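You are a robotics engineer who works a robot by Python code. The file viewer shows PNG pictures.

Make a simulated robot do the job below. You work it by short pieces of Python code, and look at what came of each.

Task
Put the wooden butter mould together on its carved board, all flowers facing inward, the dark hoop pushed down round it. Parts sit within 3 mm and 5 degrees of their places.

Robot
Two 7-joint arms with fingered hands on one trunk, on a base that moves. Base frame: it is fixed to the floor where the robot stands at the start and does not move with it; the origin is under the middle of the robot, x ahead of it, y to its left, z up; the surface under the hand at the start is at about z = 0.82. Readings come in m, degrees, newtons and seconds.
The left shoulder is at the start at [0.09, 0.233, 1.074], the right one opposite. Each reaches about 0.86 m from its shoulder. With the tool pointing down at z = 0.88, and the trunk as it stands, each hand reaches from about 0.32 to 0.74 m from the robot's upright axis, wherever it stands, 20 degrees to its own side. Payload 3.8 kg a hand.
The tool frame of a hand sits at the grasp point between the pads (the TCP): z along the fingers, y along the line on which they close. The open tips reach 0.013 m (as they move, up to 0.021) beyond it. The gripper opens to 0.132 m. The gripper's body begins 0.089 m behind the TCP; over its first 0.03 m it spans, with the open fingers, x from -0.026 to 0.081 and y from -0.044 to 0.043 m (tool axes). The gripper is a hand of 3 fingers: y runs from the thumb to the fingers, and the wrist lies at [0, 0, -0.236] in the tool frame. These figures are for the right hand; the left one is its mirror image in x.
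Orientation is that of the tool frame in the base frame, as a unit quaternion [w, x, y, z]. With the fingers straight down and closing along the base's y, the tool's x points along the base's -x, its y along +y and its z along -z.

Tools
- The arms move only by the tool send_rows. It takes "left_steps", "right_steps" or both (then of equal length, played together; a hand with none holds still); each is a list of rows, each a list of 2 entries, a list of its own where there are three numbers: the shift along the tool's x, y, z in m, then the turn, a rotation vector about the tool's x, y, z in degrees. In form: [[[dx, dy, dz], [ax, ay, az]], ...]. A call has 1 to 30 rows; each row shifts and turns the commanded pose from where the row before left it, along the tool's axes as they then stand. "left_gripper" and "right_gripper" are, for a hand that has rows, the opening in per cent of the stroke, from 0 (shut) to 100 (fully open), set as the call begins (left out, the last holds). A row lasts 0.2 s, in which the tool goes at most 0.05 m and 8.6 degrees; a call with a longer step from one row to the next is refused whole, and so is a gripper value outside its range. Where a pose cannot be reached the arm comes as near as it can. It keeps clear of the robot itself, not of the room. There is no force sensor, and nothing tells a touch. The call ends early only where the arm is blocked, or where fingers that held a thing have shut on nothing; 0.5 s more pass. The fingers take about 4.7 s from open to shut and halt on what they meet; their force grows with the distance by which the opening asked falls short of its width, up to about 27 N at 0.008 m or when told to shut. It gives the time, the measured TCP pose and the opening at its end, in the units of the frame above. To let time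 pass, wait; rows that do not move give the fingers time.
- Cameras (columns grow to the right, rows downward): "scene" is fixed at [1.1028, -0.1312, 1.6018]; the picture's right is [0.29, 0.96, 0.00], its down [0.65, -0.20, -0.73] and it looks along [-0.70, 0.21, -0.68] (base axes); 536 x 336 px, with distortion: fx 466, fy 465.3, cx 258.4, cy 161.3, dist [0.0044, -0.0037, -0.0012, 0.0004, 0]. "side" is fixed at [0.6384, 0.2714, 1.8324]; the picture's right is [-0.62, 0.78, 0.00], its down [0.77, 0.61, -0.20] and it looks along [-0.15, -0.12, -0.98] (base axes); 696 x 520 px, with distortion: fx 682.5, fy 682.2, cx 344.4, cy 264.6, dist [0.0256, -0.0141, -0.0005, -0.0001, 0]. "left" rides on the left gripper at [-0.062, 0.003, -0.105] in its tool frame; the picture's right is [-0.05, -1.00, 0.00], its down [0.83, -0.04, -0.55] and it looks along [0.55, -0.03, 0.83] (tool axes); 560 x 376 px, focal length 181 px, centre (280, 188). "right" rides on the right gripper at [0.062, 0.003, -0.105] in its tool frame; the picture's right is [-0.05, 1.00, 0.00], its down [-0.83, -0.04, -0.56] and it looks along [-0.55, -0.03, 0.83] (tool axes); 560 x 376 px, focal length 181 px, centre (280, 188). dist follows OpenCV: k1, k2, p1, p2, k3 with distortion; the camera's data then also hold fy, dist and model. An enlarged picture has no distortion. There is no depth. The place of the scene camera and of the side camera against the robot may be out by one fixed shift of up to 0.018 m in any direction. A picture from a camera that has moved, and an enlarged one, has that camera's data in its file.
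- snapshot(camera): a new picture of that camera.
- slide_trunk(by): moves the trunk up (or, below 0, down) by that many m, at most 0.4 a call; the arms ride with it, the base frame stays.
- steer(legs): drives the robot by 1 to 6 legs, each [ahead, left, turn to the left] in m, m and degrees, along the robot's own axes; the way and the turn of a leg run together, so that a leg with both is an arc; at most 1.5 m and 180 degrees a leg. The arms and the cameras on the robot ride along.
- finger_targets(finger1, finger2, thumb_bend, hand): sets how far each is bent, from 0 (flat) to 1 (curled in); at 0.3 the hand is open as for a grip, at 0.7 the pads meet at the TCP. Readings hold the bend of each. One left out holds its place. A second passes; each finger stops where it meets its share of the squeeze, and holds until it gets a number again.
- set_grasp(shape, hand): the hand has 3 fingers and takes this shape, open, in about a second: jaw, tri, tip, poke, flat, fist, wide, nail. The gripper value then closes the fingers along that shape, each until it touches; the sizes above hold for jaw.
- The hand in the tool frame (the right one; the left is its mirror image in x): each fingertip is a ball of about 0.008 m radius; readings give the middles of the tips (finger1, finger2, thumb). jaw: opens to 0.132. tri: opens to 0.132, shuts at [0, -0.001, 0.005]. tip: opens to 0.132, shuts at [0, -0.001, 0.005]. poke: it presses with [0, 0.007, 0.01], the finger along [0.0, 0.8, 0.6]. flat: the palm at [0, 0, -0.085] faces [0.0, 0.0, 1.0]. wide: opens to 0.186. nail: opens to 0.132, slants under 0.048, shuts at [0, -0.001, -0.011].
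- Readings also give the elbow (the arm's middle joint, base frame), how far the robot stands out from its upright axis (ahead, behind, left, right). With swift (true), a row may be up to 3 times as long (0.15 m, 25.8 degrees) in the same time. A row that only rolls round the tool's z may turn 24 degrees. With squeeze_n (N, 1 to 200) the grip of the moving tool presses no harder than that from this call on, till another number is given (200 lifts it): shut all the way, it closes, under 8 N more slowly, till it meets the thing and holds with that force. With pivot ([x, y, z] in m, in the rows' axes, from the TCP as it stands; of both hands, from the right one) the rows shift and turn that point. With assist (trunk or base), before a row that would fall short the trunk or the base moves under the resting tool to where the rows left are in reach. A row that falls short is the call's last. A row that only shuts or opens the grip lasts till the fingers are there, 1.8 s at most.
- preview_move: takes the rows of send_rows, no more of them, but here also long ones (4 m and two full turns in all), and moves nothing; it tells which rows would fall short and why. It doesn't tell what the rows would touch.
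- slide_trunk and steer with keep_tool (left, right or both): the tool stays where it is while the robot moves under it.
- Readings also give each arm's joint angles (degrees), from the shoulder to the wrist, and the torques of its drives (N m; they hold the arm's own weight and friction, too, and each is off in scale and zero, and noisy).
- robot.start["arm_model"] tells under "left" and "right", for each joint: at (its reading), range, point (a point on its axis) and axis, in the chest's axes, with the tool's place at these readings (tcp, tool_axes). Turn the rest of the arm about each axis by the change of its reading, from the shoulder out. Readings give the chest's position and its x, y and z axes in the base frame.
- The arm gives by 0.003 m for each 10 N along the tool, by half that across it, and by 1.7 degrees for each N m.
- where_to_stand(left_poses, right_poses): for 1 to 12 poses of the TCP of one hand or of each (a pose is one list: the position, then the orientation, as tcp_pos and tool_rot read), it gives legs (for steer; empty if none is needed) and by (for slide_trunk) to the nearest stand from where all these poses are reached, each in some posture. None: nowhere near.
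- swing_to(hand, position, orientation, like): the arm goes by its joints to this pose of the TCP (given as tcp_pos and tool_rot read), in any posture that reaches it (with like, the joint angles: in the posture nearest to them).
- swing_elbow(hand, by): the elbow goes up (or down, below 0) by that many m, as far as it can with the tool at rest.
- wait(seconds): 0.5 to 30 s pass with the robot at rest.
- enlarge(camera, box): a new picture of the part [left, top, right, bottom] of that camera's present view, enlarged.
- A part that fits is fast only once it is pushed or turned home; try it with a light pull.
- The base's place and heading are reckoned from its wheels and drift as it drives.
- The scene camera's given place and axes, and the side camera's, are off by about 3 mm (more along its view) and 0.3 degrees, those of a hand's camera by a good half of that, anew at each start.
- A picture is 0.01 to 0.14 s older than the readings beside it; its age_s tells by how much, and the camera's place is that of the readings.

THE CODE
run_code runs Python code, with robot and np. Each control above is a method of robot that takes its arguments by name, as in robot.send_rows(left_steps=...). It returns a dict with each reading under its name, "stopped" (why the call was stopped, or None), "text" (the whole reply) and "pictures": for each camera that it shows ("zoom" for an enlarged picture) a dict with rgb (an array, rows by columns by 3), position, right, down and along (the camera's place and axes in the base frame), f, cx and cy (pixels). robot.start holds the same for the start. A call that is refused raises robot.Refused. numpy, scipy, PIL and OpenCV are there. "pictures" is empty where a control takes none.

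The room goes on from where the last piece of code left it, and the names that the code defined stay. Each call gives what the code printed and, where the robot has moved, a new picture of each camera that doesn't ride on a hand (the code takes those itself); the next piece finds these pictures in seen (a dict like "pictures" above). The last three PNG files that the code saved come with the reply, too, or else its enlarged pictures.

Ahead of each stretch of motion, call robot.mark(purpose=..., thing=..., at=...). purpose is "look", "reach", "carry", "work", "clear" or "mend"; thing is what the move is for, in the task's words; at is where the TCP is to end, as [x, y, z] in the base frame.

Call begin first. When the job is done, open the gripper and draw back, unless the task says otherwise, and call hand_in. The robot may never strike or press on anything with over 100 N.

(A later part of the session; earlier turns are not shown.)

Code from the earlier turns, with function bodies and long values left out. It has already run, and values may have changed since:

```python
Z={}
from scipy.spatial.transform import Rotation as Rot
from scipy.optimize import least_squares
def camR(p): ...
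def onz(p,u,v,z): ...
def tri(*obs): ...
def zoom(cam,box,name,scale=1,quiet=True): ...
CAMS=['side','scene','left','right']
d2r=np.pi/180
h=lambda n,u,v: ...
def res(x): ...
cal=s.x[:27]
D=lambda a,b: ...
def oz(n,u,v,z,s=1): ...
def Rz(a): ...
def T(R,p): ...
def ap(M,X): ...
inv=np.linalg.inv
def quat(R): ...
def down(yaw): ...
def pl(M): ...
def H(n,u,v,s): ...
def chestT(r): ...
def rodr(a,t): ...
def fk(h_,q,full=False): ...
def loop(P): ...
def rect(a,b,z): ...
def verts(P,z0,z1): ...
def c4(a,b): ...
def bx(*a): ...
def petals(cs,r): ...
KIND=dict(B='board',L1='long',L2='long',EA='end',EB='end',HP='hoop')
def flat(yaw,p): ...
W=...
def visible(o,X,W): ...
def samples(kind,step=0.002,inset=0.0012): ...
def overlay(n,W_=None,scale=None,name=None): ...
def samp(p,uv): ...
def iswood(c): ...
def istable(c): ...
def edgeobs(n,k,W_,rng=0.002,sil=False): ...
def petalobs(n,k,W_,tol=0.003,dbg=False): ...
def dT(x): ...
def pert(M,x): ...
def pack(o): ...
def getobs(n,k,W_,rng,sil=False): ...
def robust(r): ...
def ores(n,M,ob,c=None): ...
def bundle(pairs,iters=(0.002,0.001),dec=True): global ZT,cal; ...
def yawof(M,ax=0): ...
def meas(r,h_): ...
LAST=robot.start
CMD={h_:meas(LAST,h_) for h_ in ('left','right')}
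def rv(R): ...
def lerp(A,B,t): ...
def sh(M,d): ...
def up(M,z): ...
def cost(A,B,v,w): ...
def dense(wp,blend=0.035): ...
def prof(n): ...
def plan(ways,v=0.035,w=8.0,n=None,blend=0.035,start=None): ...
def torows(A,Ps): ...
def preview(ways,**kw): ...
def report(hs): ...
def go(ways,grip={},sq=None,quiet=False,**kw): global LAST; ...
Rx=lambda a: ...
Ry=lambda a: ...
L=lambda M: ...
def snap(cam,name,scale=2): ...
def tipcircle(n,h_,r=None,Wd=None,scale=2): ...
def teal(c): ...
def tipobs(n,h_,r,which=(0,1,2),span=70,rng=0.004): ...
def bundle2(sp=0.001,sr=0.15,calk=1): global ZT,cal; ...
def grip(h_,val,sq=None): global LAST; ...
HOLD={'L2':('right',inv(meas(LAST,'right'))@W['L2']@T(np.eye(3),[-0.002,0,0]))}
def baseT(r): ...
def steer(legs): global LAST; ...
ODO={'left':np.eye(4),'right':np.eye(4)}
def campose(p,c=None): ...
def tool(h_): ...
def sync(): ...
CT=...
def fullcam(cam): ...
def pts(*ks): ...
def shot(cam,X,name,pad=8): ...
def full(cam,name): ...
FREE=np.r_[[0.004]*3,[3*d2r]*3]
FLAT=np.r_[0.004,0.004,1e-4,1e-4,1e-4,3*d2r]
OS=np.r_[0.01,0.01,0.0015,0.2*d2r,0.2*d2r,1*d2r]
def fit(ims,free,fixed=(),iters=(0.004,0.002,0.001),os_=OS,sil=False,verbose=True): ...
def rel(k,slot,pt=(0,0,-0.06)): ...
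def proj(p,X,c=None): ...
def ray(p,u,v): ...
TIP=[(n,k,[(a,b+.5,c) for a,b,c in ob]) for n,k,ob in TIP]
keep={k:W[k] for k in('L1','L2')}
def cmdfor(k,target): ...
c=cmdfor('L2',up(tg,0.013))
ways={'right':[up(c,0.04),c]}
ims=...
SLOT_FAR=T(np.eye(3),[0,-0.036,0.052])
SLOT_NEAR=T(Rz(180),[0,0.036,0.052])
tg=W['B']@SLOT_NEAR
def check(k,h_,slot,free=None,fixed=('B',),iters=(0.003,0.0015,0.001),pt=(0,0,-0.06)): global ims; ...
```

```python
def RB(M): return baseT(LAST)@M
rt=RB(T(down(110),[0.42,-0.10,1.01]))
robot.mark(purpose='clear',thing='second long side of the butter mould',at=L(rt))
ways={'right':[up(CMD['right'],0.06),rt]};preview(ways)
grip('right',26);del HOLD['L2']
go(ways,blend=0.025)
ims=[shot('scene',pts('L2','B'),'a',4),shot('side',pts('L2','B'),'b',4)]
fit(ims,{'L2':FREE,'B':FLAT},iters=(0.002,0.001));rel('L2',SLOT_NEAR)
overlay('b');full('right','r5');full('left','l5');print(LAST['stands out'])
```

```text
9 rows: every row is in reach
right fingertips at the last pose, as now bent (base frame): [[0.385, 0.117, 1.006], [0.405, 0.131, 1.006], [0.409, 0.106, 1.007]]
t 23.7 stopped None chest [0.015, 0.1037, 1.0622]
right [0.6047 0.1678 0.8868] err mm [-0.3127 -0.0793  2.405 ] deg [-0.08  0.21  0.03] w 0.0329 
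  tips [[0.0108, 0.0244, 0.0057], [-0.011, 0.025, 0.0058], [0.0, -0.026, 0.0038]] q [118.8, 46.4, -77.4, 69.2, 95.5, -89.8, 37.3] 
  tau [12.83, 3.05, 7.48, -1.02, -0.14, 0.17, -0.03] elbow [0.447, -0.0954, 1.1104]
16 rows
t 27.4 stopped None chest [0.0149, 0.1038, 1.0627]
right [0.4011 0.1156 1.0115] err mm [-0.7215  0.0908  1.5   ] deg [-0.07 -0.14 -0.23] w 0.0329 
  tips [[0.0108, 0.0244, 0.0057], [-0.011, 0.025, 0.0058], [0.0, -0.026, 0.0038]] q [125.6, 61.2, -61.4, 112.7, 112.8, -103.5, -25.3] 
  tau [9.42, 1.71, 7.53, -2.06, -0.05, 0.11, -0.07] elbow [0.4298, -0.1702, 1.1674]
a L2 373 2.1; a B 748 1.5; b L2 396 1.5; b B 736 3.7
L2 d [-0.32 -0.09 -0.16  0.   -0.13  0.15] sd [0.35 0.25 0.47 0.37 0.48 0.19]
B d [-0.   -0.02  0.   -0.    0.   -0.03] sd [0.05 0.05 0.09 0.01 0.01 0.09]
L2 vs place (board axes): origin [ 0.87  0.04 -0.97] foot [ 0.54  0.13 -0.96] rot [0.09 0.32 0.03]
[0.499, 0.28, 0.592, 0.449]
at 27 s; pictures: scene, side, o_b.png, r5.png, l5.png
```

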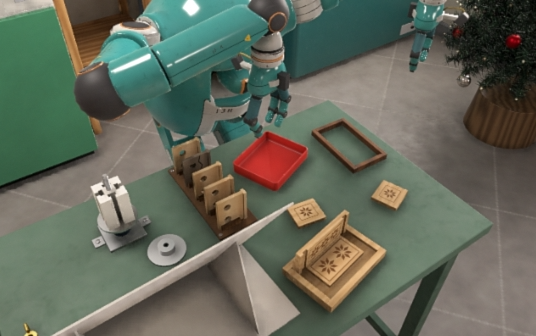

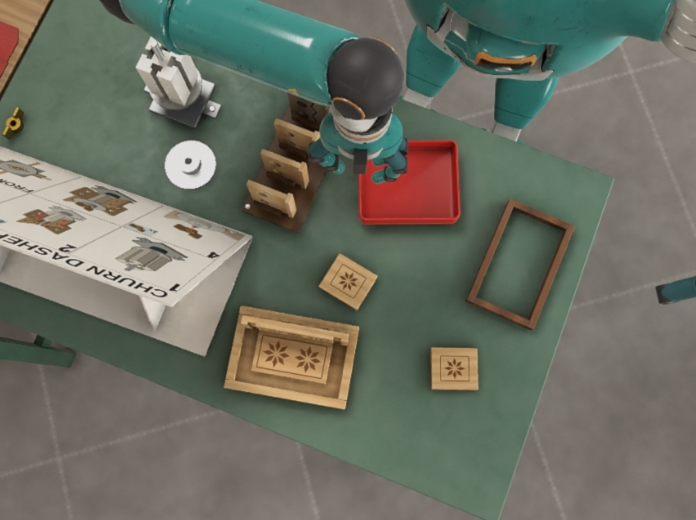

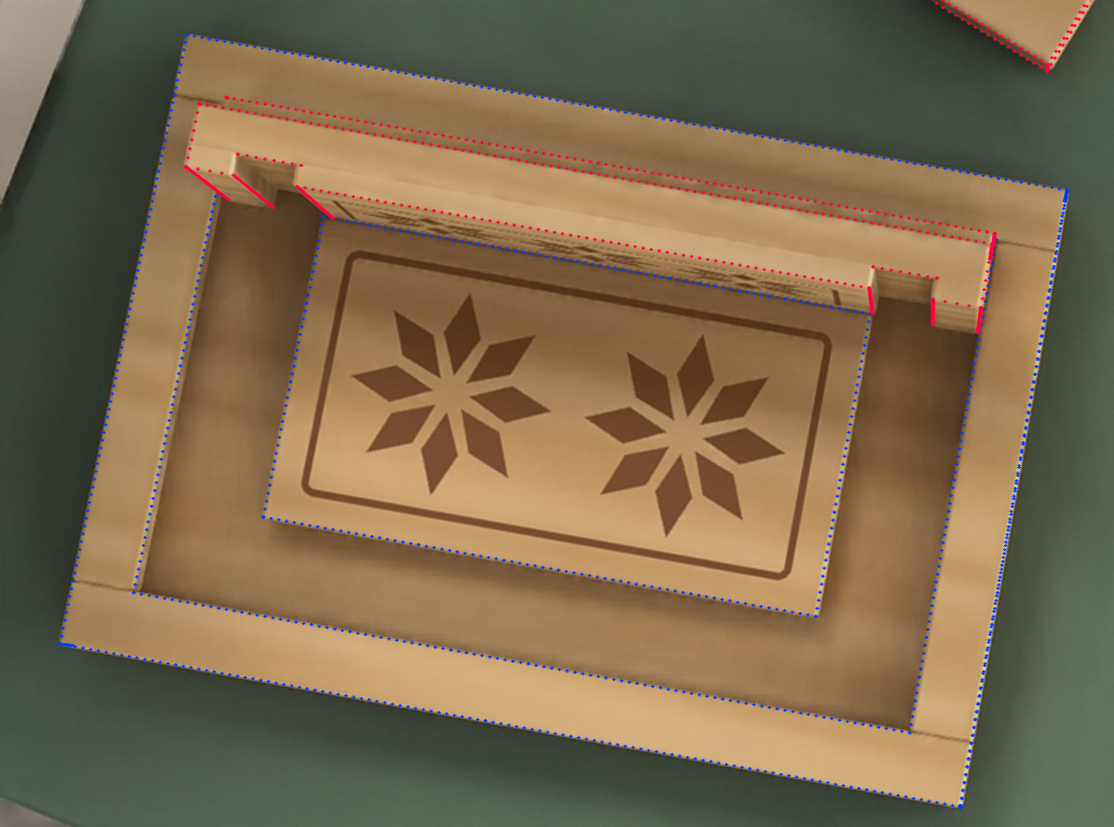

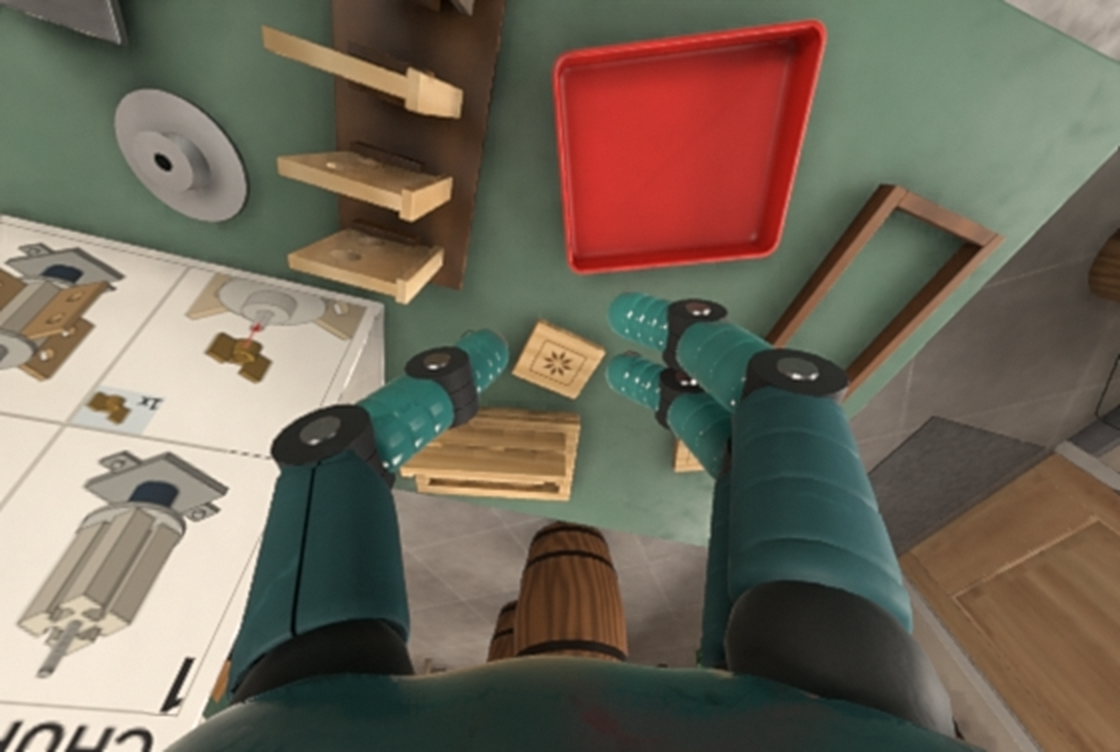

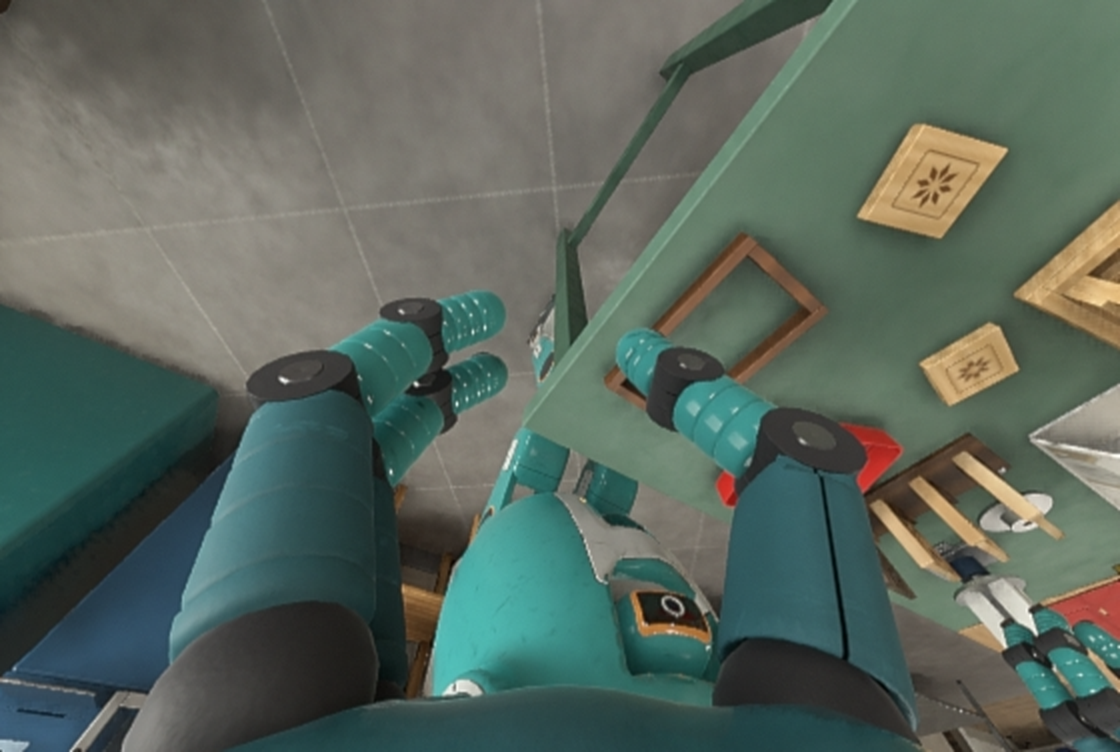

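```python
SLOT_FAR[2,3]=SLOT_NEAR[2,3]=0.0512
TT=T(Rz(16.7),[0,0,0]);ns=lambda X:ap(inv(TT),X).round(3)
for nm,n,u,v in [('leg near','l5',562,230),('leg near b','l5',572,230),('leg far','l5',661,72),('box','l5',215,392),('box b','l5',0,300),('pot','l5',5,10),('mat','r5',932,416),('mat b','r5',1055,450),('door','r5',905,555),('barrel','r5',570,522),('barrel l','r5',532,545),('barrel r','r5',605,545),('pot','r5',1090,280),('toe','l5',553,297)]:
    print(nm,ns(oz(n,u,v,0,2)))
print('barrel r0',ns(oz('r0',925,520,0,2)))
print('L1',ns(ap(W['L1'],[0,0,-.03])))
print('tree red ball',ns(tri(H('c2',1027,81,2),H('l0',118,507,2))[0]),tri(H('c2',1027,81,2),H('l0',118,507,2))[1],ns(tri(H('c2',1027,81,2),H('l0',32,417,2))[0]),tri(H('c2',1027,81,2),H('l0',32,417,2))[1])
zoom('left',[225,100,345,270],'l5z',2)['odo']=ODO['left']
zoom('side',[380,50,600,200],'s5z',1.6)
zoom('right',[200,240,380,345],'r5z',2)
```

```text
leg near [0.28  0.324 0.   ]
leg near b [0.296 0.3   0.   ]
leg far [0.708 0.322 0.   ]
box [-0.938  1.119  0.   ]
box b [-0.901  1.746  0.   ]
pot [-0.007  1.62   0.   ]
mat [0.837 1.688 0.   ]
mat b [0.833 2.356 0.   ]
door [1.684 2.401 0.   ]
barrel [1.941 0.512 0.   ]
barrel l [2.201 0.378 0.   ]
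barrel r [2.084 0.759 0.   ]
pot [0.249 1.691 0.   ]
toe [0.091 0.236 0.   ]
barrel r0 [2.552 1.07  0.   ]
L1 [1.2   0.119 0.006]
tree red ball [0.109 1.514 0.609] [0.0012, 0.0012] [0.541 0.594 1.048] [0.0289, 0.0289]
at 27 s; pictures: l5z.png, s5z.png, r5z.png
```

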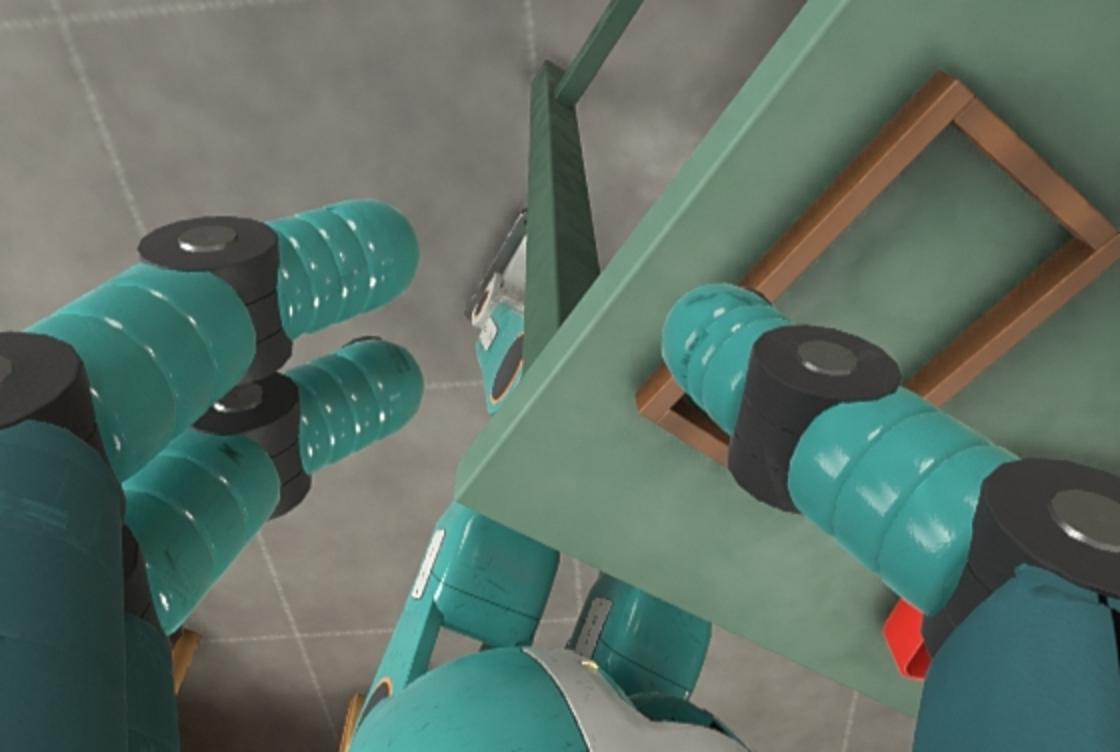

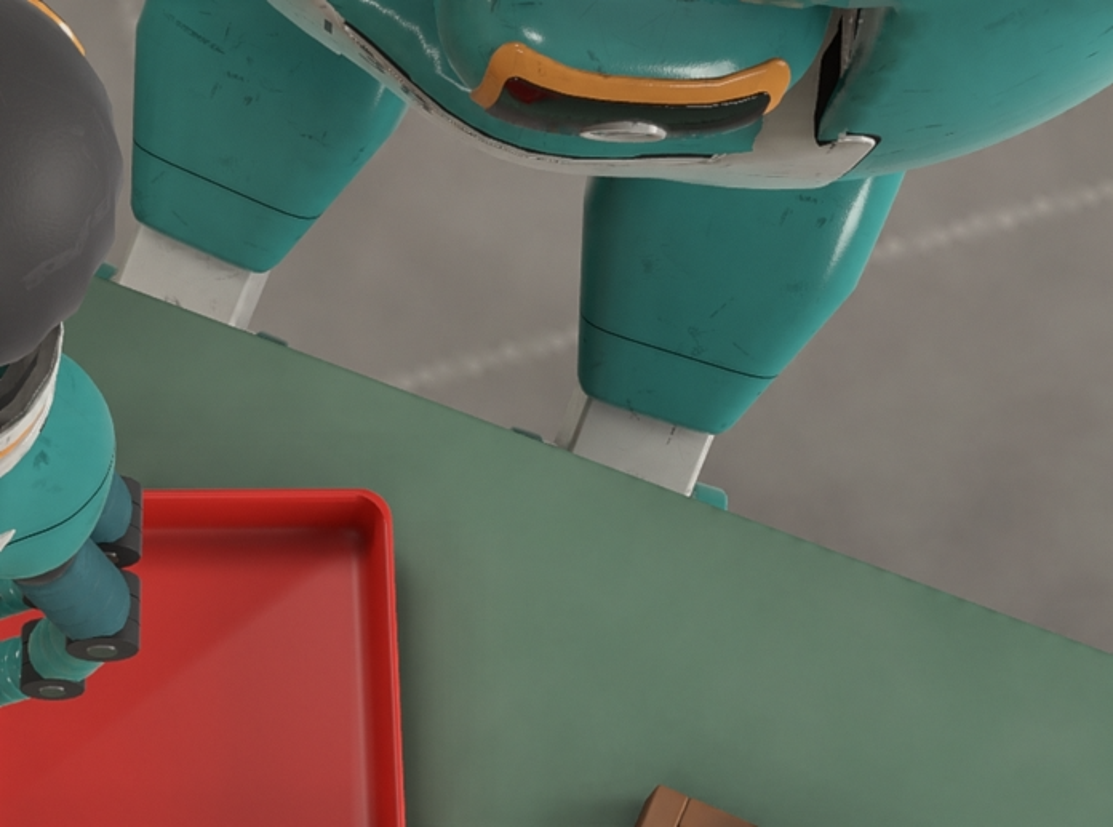

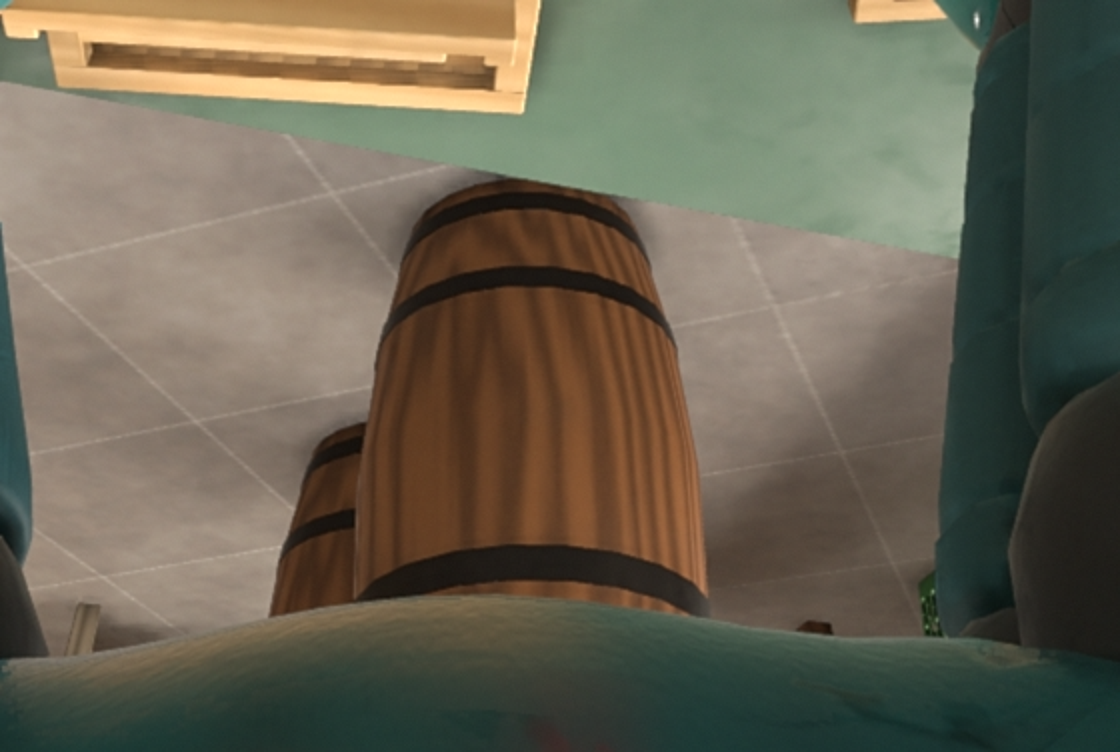

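```python
t0=time.time()
for y in (-0.1,-0.2,-0.3,-0.35,-0.4,-0.5):
    row=[]
    for x in (0.0,0.1,0.15,0.2,0.25,0.3,0.35,0.4):
        r=robot.where_to_stand(right_poses=[pl(RB(T(down(110),[x,y,0.012])))])
        row.append(str(r['by']) if not r['legs'] else '  .  ')
    print(y,row,round(time.time()-t0))
print(LAST['chest axes'],LAST['chest position'],LAST['trunk travel left (down, up)'])
```

```text
Traceback (most recent call last):
  File "code33", line 2, in <module>
    t0=time.time()
       ^^^^
NameError: name 'time' is not defined. Did you forget to import 'time'?
at 27 s; pictures: none, as the robot has not moved
```

```python
import time
t0=time.time()
for y in (-0.1,-0.2,-0.3,-0.4,-0.5):
    row=[]
    for x in (0.1,0.2,0.3,0.4):
        r=robot.where_to_stand(right_poses=[pl(RB(T(down(110),[x,y,0.012])))])
        row.append(r['text'].replace('\n',' '))
    print(y,row,round(time.time()-t0))
print(LAST['chest axes'], LAST['chest position'], LAST['trunk travel left (down, up)'])
```

```text
-0.1 ['legs: [[-0.15, 0.15, 0.0]] by: -0.3', 'legs: [[-0.075, 0.15, 0.0]] by: -0.3', 'legs: [[-0.075, 0.0, 0.0], [0.0, 0.0, 30.0]] by: -0.3', 'legs: [[0.0, 0.0, 30.0]] by: -0.3'] 1
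-0.2 ['legs: [[-0.15, 0.075, 0.0]] by: -0.3', 'legs: [[-0.075, 0.075, 0.0]] by: -0.3', 'legs: [[0.0, 0.0, 15.0]] by: -0.3', 'legs: [[0.0, 0.0, 15.0]] by: -0.3'] 2
-0.3 ['legs: [[-0.075, 0.0, 0.0]] by: -0.3', 'legs: [] by: -0.3', 'legs: [] by: -0.3', 'legs: [[0.0, -0.075, 0.0], [0.0, 0.0, 15.0]] by: -0.3'] 3
-0.4 ['legs: [[-0.075, -0.075, 0.0]] by: -0.3', 'legs: [[0.0, -0.075, 0.0]] by: -0.3', 'legs: [[0.0, -0.075, 0.0]] by: -0.3', 'legs: [[0.0, -0.15, 0.0], [0.0, 0.0, 15.0]] by: -0.3'] 3
-0.5 ['legs: [[-0.075, -0.15, 0.0]] by: -0.3', 'legs: [[0.0, -0.15, 0.0]] by: -0.3', 'legs: [[0.0, -0.225, 0.0]] by: -0.3', 'legs: [[0.0, -0.225, 0.0], [0.0, 0.0, 15.0]] by: -0.3'] 4
[[0.8463, 0.2535, -0.4684], [-0.287, 0.9579, 0.0], [0.4487, 0.1345, 0.8835]] [0.0149, 0.1038, 1.0627] [-0.363, 0.119]
at 27 s; pictures: scene, side
```

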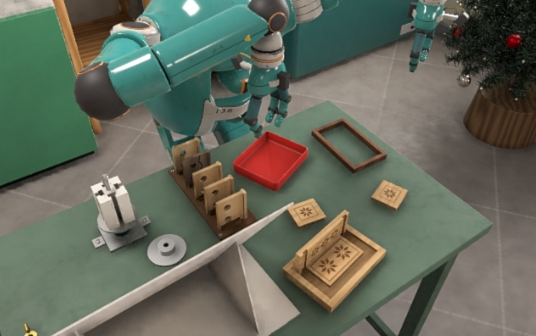

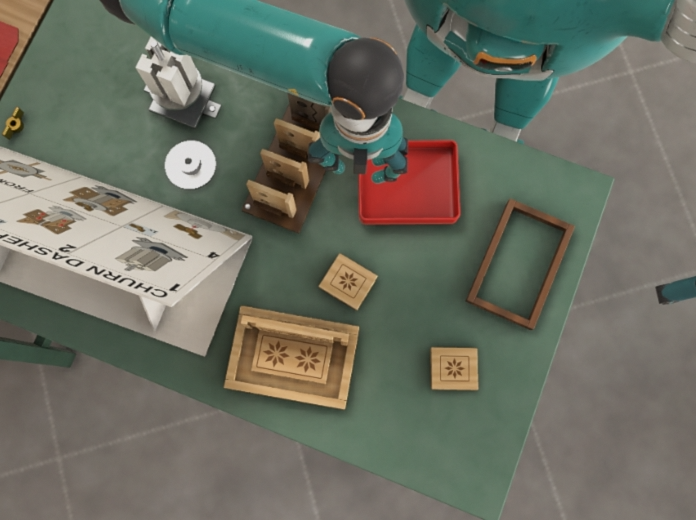

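```python
def legsto(poses):
    cur=ODO['right']@baseT(LAST);out=[]
    for n_,s_,a in poses:
        M=TT@T(Rz(a),[n_,s_,0]);d=inv(cur)@M;th=yawof(d)
        v=(Rz(-th/2)@d[:3,3])[:2]/np.sinc(th/360);out.append([v[0],v[1],th]);cur=M
    return out
lg=legsto([(-0.02,0.53,0),(0.18,0.71,0),(0.70,0.71,0),(1.1175,0.536,-30)]);print(np.array(lg))
robot.mark(purpose='mend',thing='long side fallen to the floor',at=[1.115,0.459,0.014])
steer(lg)
overlay(full('right','r6'));full('left','l6')
```

```text
[[ -0.0219   0.4344  -0.14  ]
 [  0.2      0.18     0.    ]
 [  0.52     0.       0.    ]
 [  0.4535  -0.0607 -30.    ]]
[-0.0512, 0.1584, 16.6] [0.499, 0.28, 0.592, 0.449]
t 31.6 stopped stopped in leg 1: the robot was blocked (the scanner: something stands in the base's way); the commanded pose is now the measured one chest [-0.0086, 0.1715, 1.0615]
left [0.2574 0.5962 1.02  ] err mm [-2.9647 -0.0569 -0.4   ] deg [0.  0.  0.1] w 0.0369 
  tips [[-0.0114, 0.026, 0.0054], [0.0116, 0.026, 0.0048], [0.0006, -0.0278, 0.0046]] q [129.2, 99.3, -74.9, 113.9, -65.3, 103.2, -13.5] 
  tau [8.22, 0.35, 4.94, -1.92, 0.01, 0.01, 0.12] elbow [-0.0087, 0.7141, 1.179]
right [0.3774 0.1812 1.012 ] err mm [-2.4643 -1.3569  2.    ] deg [ 0.04 -0.11 -0.24] w 0.0329 
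  tips [[0.0108, 0.0244, 0.0057], [-0.011, 0.025, 0.0058], [0.0, -0.026, 0.0038]] q [125.6, 61.2, -61.4, 112.7, 112.9, -103.5, -25.3] 
  tau [9.5, 1.72, 7.6, -1.8, -0.12, 0.13, -0.1] elbow [0.4046, -0.1062, 1.1635]
at 32 s; pictures: scene, side, r6.png, o_r6.png, l6.png
```

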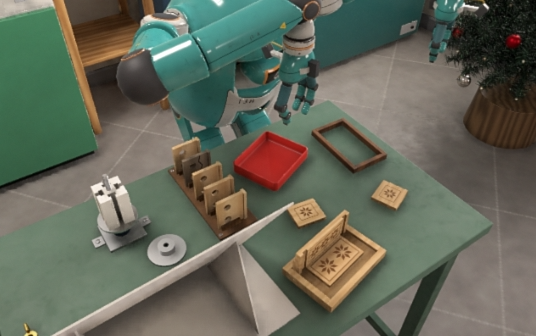

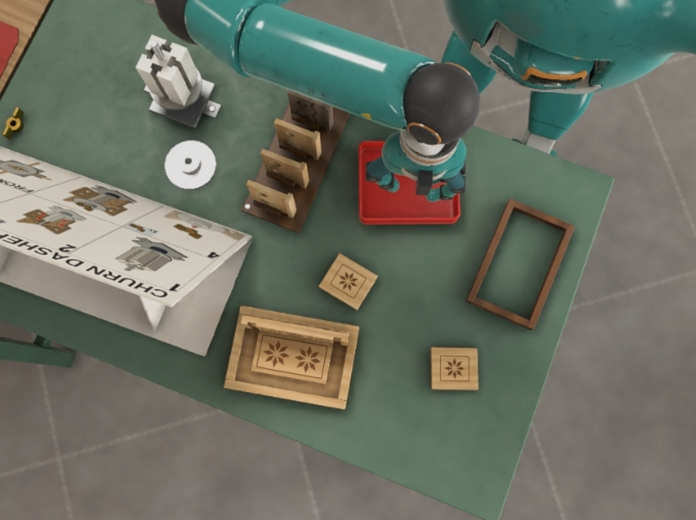

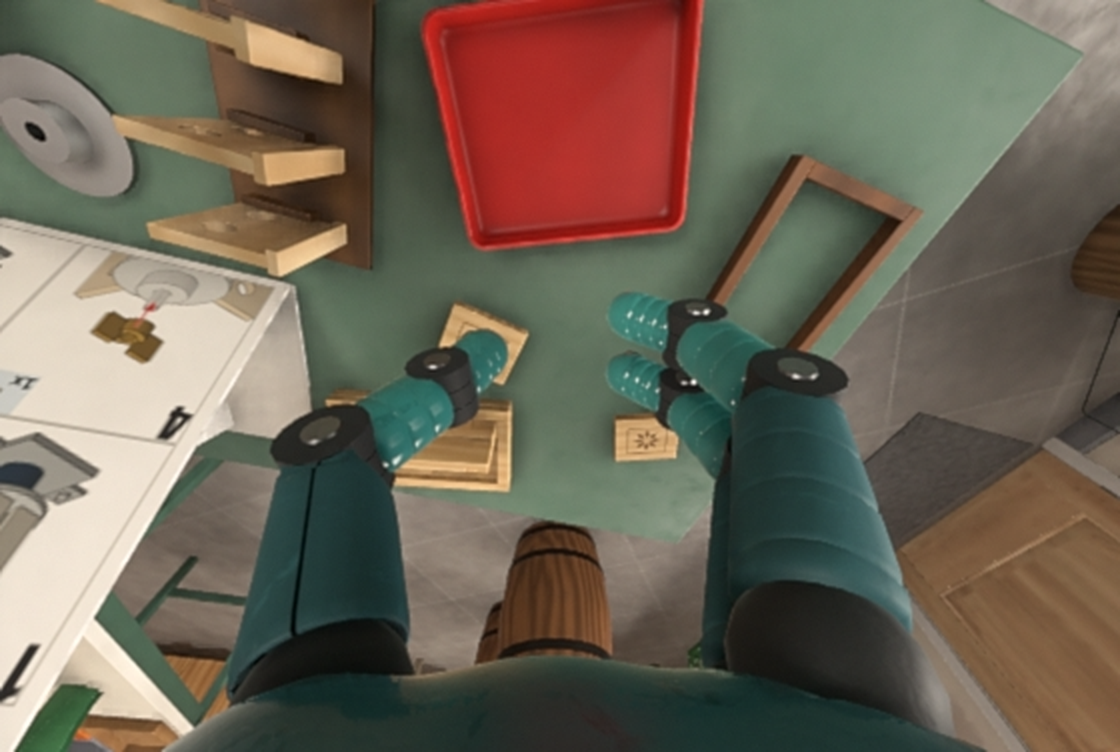

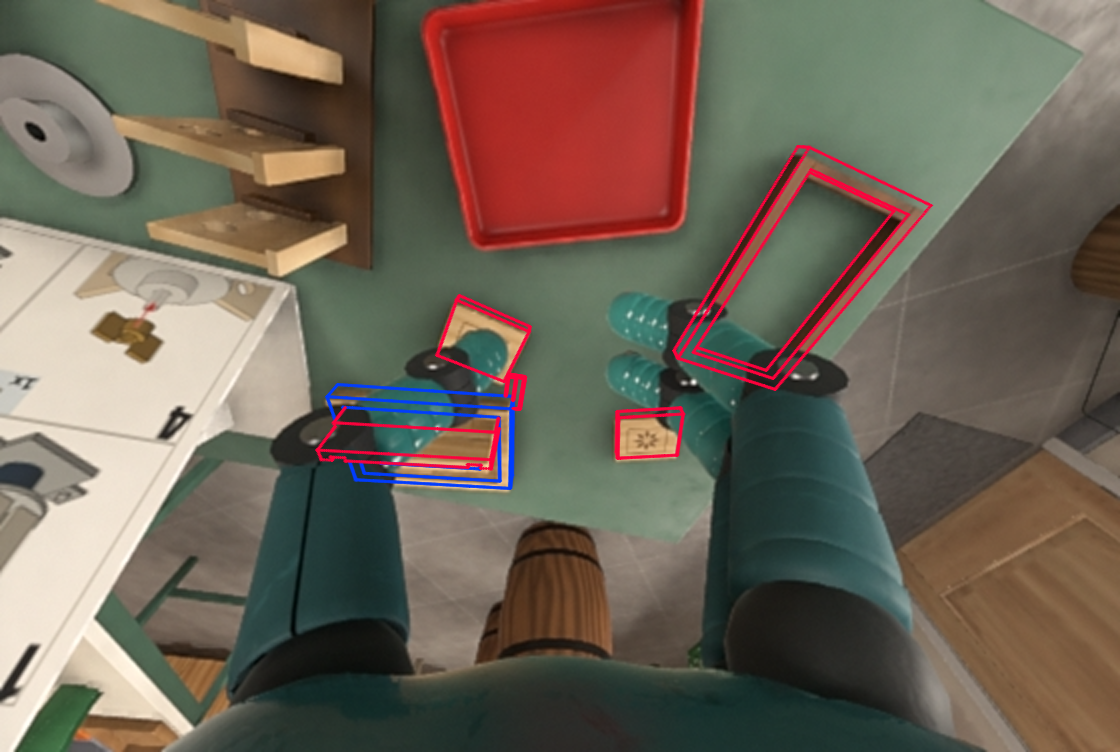

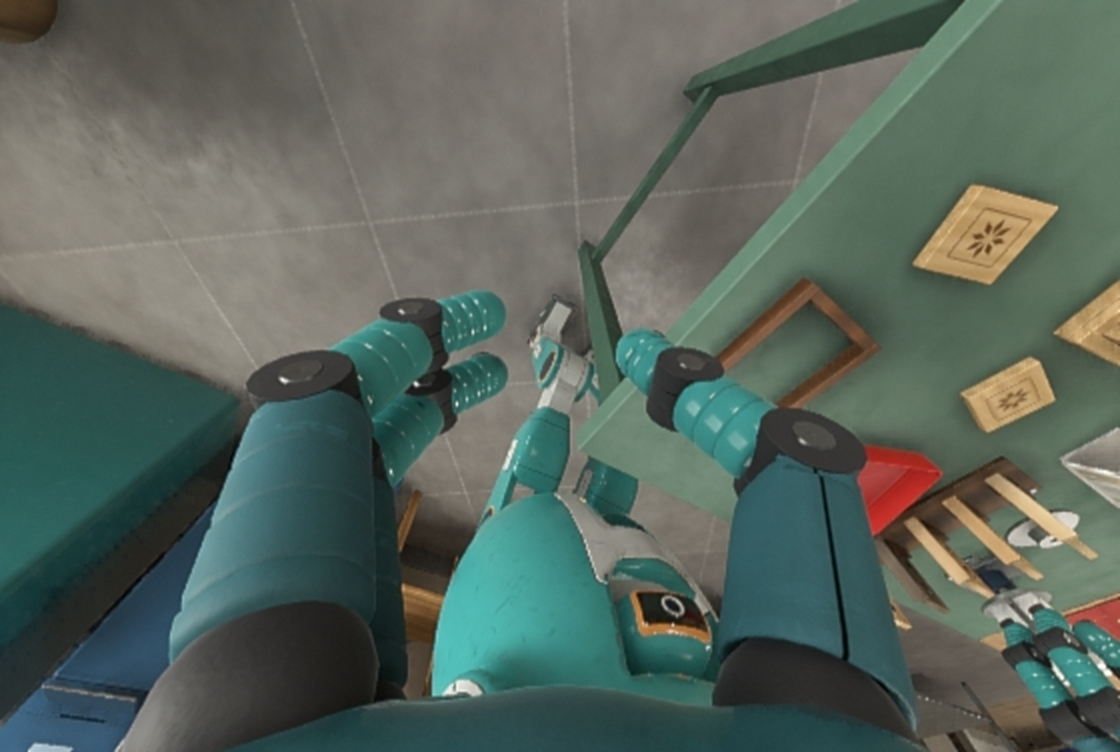

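```python
for h_ in CMD: CMD[h_]=meas(LAST,h_)
ODO['left']=ODO['right'].copy()
ims=[shot('right',pts('HP'),'a'),shot('right',pts('EA','EB','B'),'b'),shot('left',pts('HP','EA'),'c'),shot('left',pts('EB','EA'),'d')]
fit(ims,{},['HP','EA','EB','B'],iters=(0.012,0.008,0.005,0.003,0.0015))
lg=legsto([(-0.10,0.30,0),(-0.05,0.56,0),(0.18,0.72,0),(0.72,0.72,0),(1.1175,0.536,-30)]);print(np.array(lg))
steer(lg)
overlay(full('right','r6'));full('left','l6')
```

```text
a HP 439 2.8; b EA 155 5.9; b EB 134 5.6; b B 416 7.7; c HP 349 5.5; c EA 185 2.2; c EB 214 3.9; c B 32 15.4; d HP 353 6.3; d EA 186 2.2; d EB 216 4.0; d B 81 22.9
left d [-3.64  5.51  0.53 -0.05 -0.08 -0.24] sd [0.6  0.23 0.76 0.06 0.09 0.05]
right d [-4.05 -0.61 -0.52  0.04  0.11  0.01] sd [0.62 0.51 0.48 0.12 0.11 0.08]
[[ -0.0947   0.1314  -0.04  ]
 [  0.05     0.26     0.    ]
 [  0.23     0.16     0.    ]
 [  0.54     0.       0.    ]
 [  0.4365  -0.0757 -30.    ]]
[0.8843, 0.8233, -13.2] [0.497, 0.28, 0.592, 0.449]
t 42.6 stopped None chest [0.9255, 0.8143, 1.0615]
left [1.368  1.0472 1.021 ] err mm [-1.6676 -2.6416  1.    ] deg [ 0.05 -0.11 -0.32] w 0.0369 
  tips [[-0.0114, 0.026, 0.0054], [0.0116, 0.026, 0.0048], [0.0006, -0.0278, 0.0046]] q [129.3, 99.3, -74.9, 113.8, -65.2, 103.2, -13.5] 
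  tau [7.98, 0.3, 4.92, -1.84, -0.06, -0.1, 0.1] elbow [1.2018, 1.2792, 1.1754]
right [1.2653 0.6301 1.0119] err mm [-2.2553  0.018  -0.1   ] deg [-0.08 -0.12 -0.49] w 0.0329 
  tips [[0.0108, 0.0244, 0.0057], [-0.011, 0.025, 0.0058], [0.0, -0.026, 0.0038]] q [125.6, 61.2, -61.4, 112.7, 112.9, -103.5, -25.3] 
  tau [9.46, 1.72, 7.33, -1.43, -0.21, 0.11, -0.06] elbow [1.1474, 0.37, 1.1702]
at 43 s; pictures: scene, side, r6.png, o_r6.png, l6.png
```

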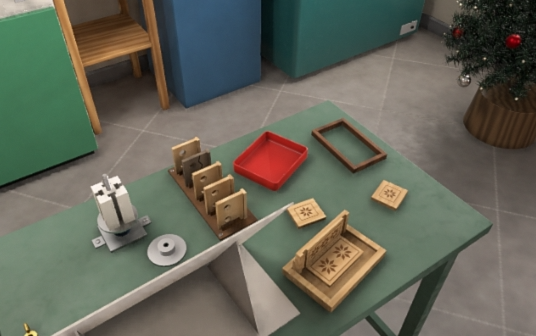

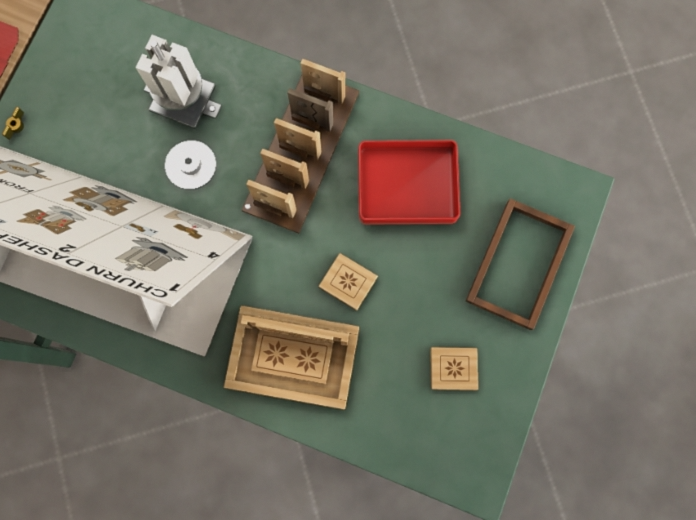

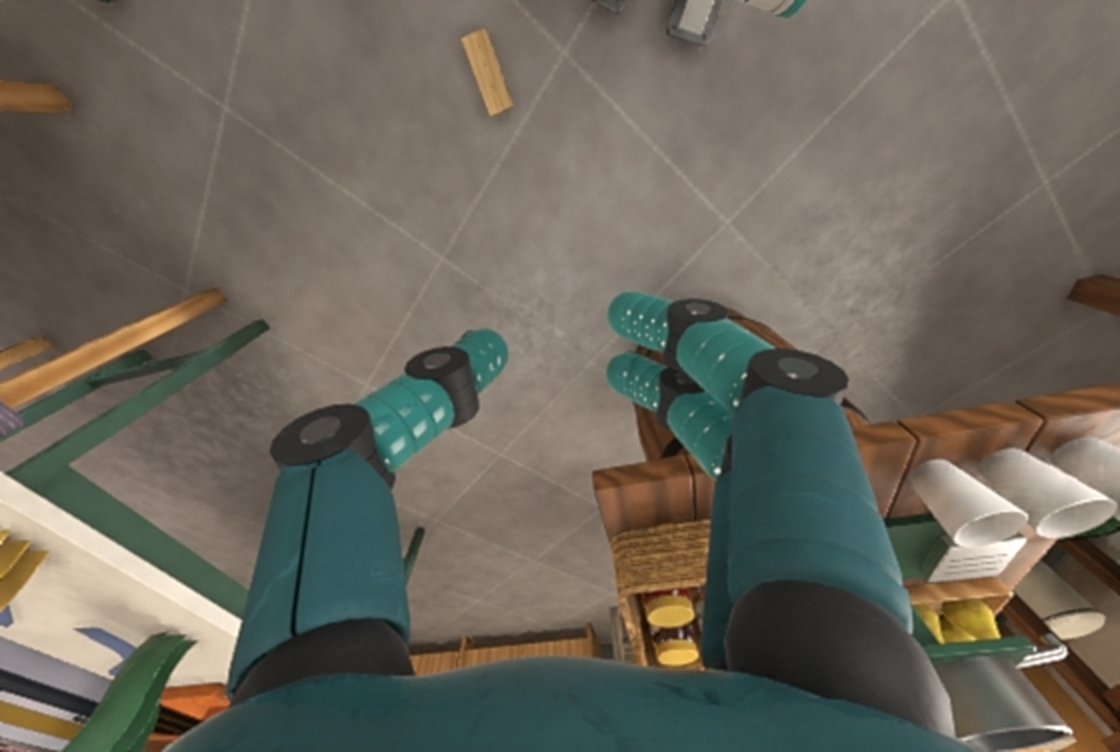

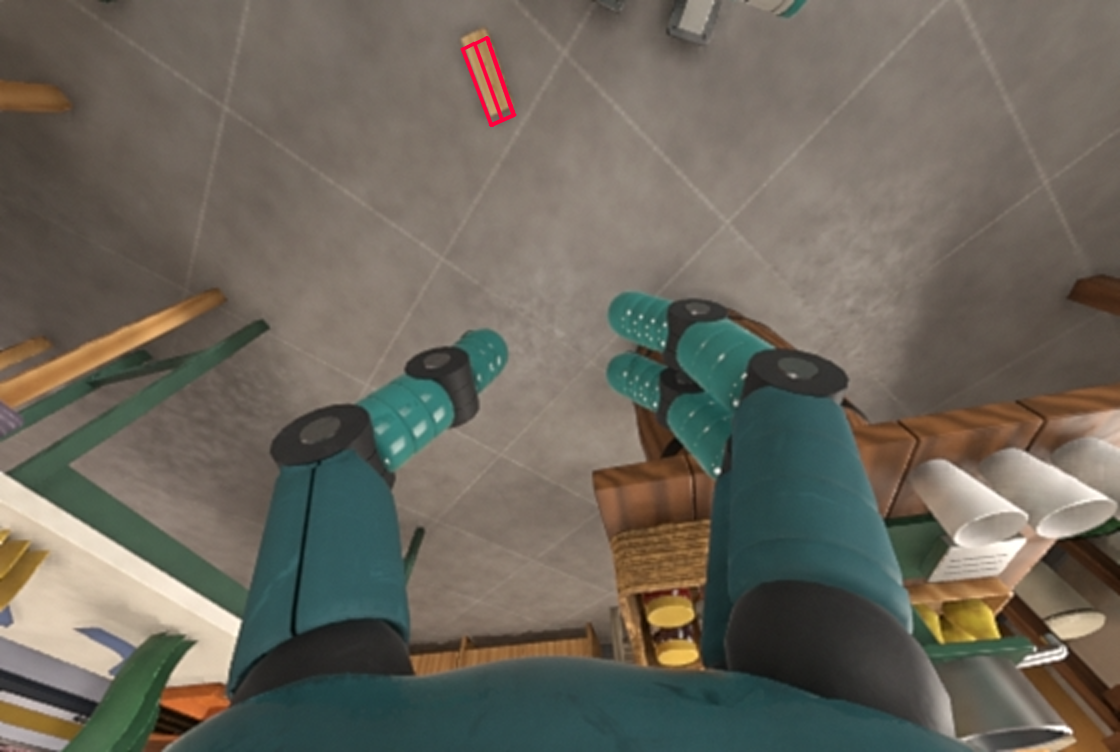

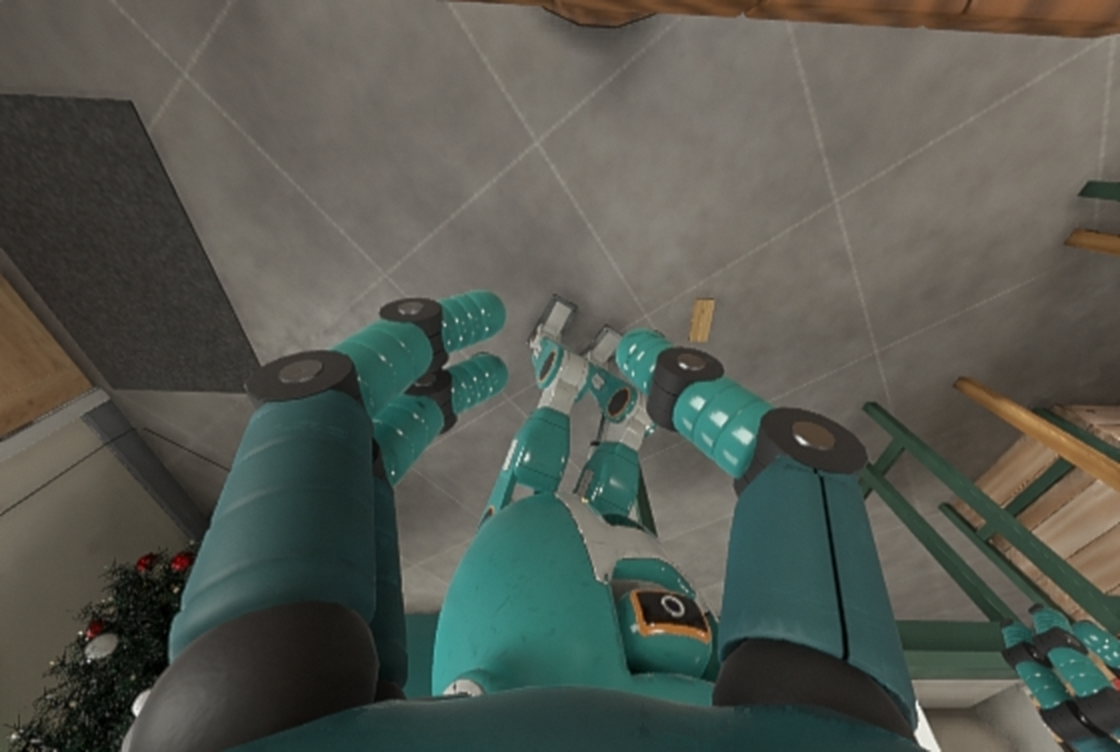

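```python
def zo(cam,box,name):
    p=zoom(cam,box,name,2)
    if cam in ODO: p['odo']=ODO[cam]
    return name
ODO['left']=ODO['right'].copy();Z['l6']['odo']=ODO['left']
rb=lambda X:ap(inv(ODO['right']@baseT(LAST)),X).round(3)
for z in (0.7,0.8,0.85,0.9,0.95):
    print(z,[rb(oz(n,u,v,z,2))[:2] for n,u,v in [('r6',594,471),('r6',900,421),('r6',1016,401),('r6',1120,385),('l6',1112,36),('l6',920,28),('l6',743,17),('l6',450,1)]])
print(rb(oz('r6',487,72,0.014,2)),rb(oz('l6',702,320,0.014,2)),rb(ap(W['L1'],[0,0,-.03])))
for h_ in CMD: print(h_,rb(tool(h_)[:3,3]),rb(campose(fullcam(h_)[0])[0]),rb(ap(ODO[h_],LAST[h_+'_elbow'])))
zo('right',[400,170,560,376],'r6z');zo('right',[196,5,290,68],'r6f');zo('left',[305,128,399,191],'l6f')
```

```text
0.7 [array([0.798, 0.073]), array([0.562, 0.484]), array([0.483, 0.618]), array([0.419, 0.732]), array([ 0.793, -0.006]), array([0.705, 0.14 ]), array([0.627, 0.274]), array([0.501, 0.487])]
0.8 [array([0.692, 0.027]), array([0.512, 0.34 ]), array([0.452, 0.442]), array([0.404, 0.529]), array([0.717, 0.08 ]), array([0.65 , 0.191]), array([0.59 , 0.294]), array([0.494, 0.458])]
0.85 [array([0.639, 0.004]), array([0.488, 0.268]), array([0.437, 0.353]), array([0.396, 0.427]), array([0.679, 0.123]), array([0.622, 0.217]), array([0.572, 0.304]), array([0.49 , 0.443])]
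0.9 [array([ 0.586, -0.019]), array([0.463, 0.196]), array([0.422, 0.265]), array([0.389, 0.325]), array([0.641, 0.166]), array([0.595, 0.243]), array([0.554, 0.314]), array([0.487, 0.428])]
0.95 [array([ 0.533, -0.041]), array([0.438, 0.124]), array([0.407, 0.177]), array([0.381, 0.224]), array([0.604, 0.209]), array([0.567, 0.269]), array([0.535, 0.325]), array([0.483, 0.413])]
[ 0.293 -0.313  0.014] [ 0.298 -0.321  0.014] [ 0.312 -0.306  0.006]
left [0.42  0.328 1.021] [0.47  0.36  1.123] [0.205 0.516 1.175]
right [ 0.415 -0.101  1.012] [ 0.356 -0.118  1.118] [ 0.36  -0.381  1.17 ]
at 43 s; pictures: r6z.png, r6f.png, l6f.png
```

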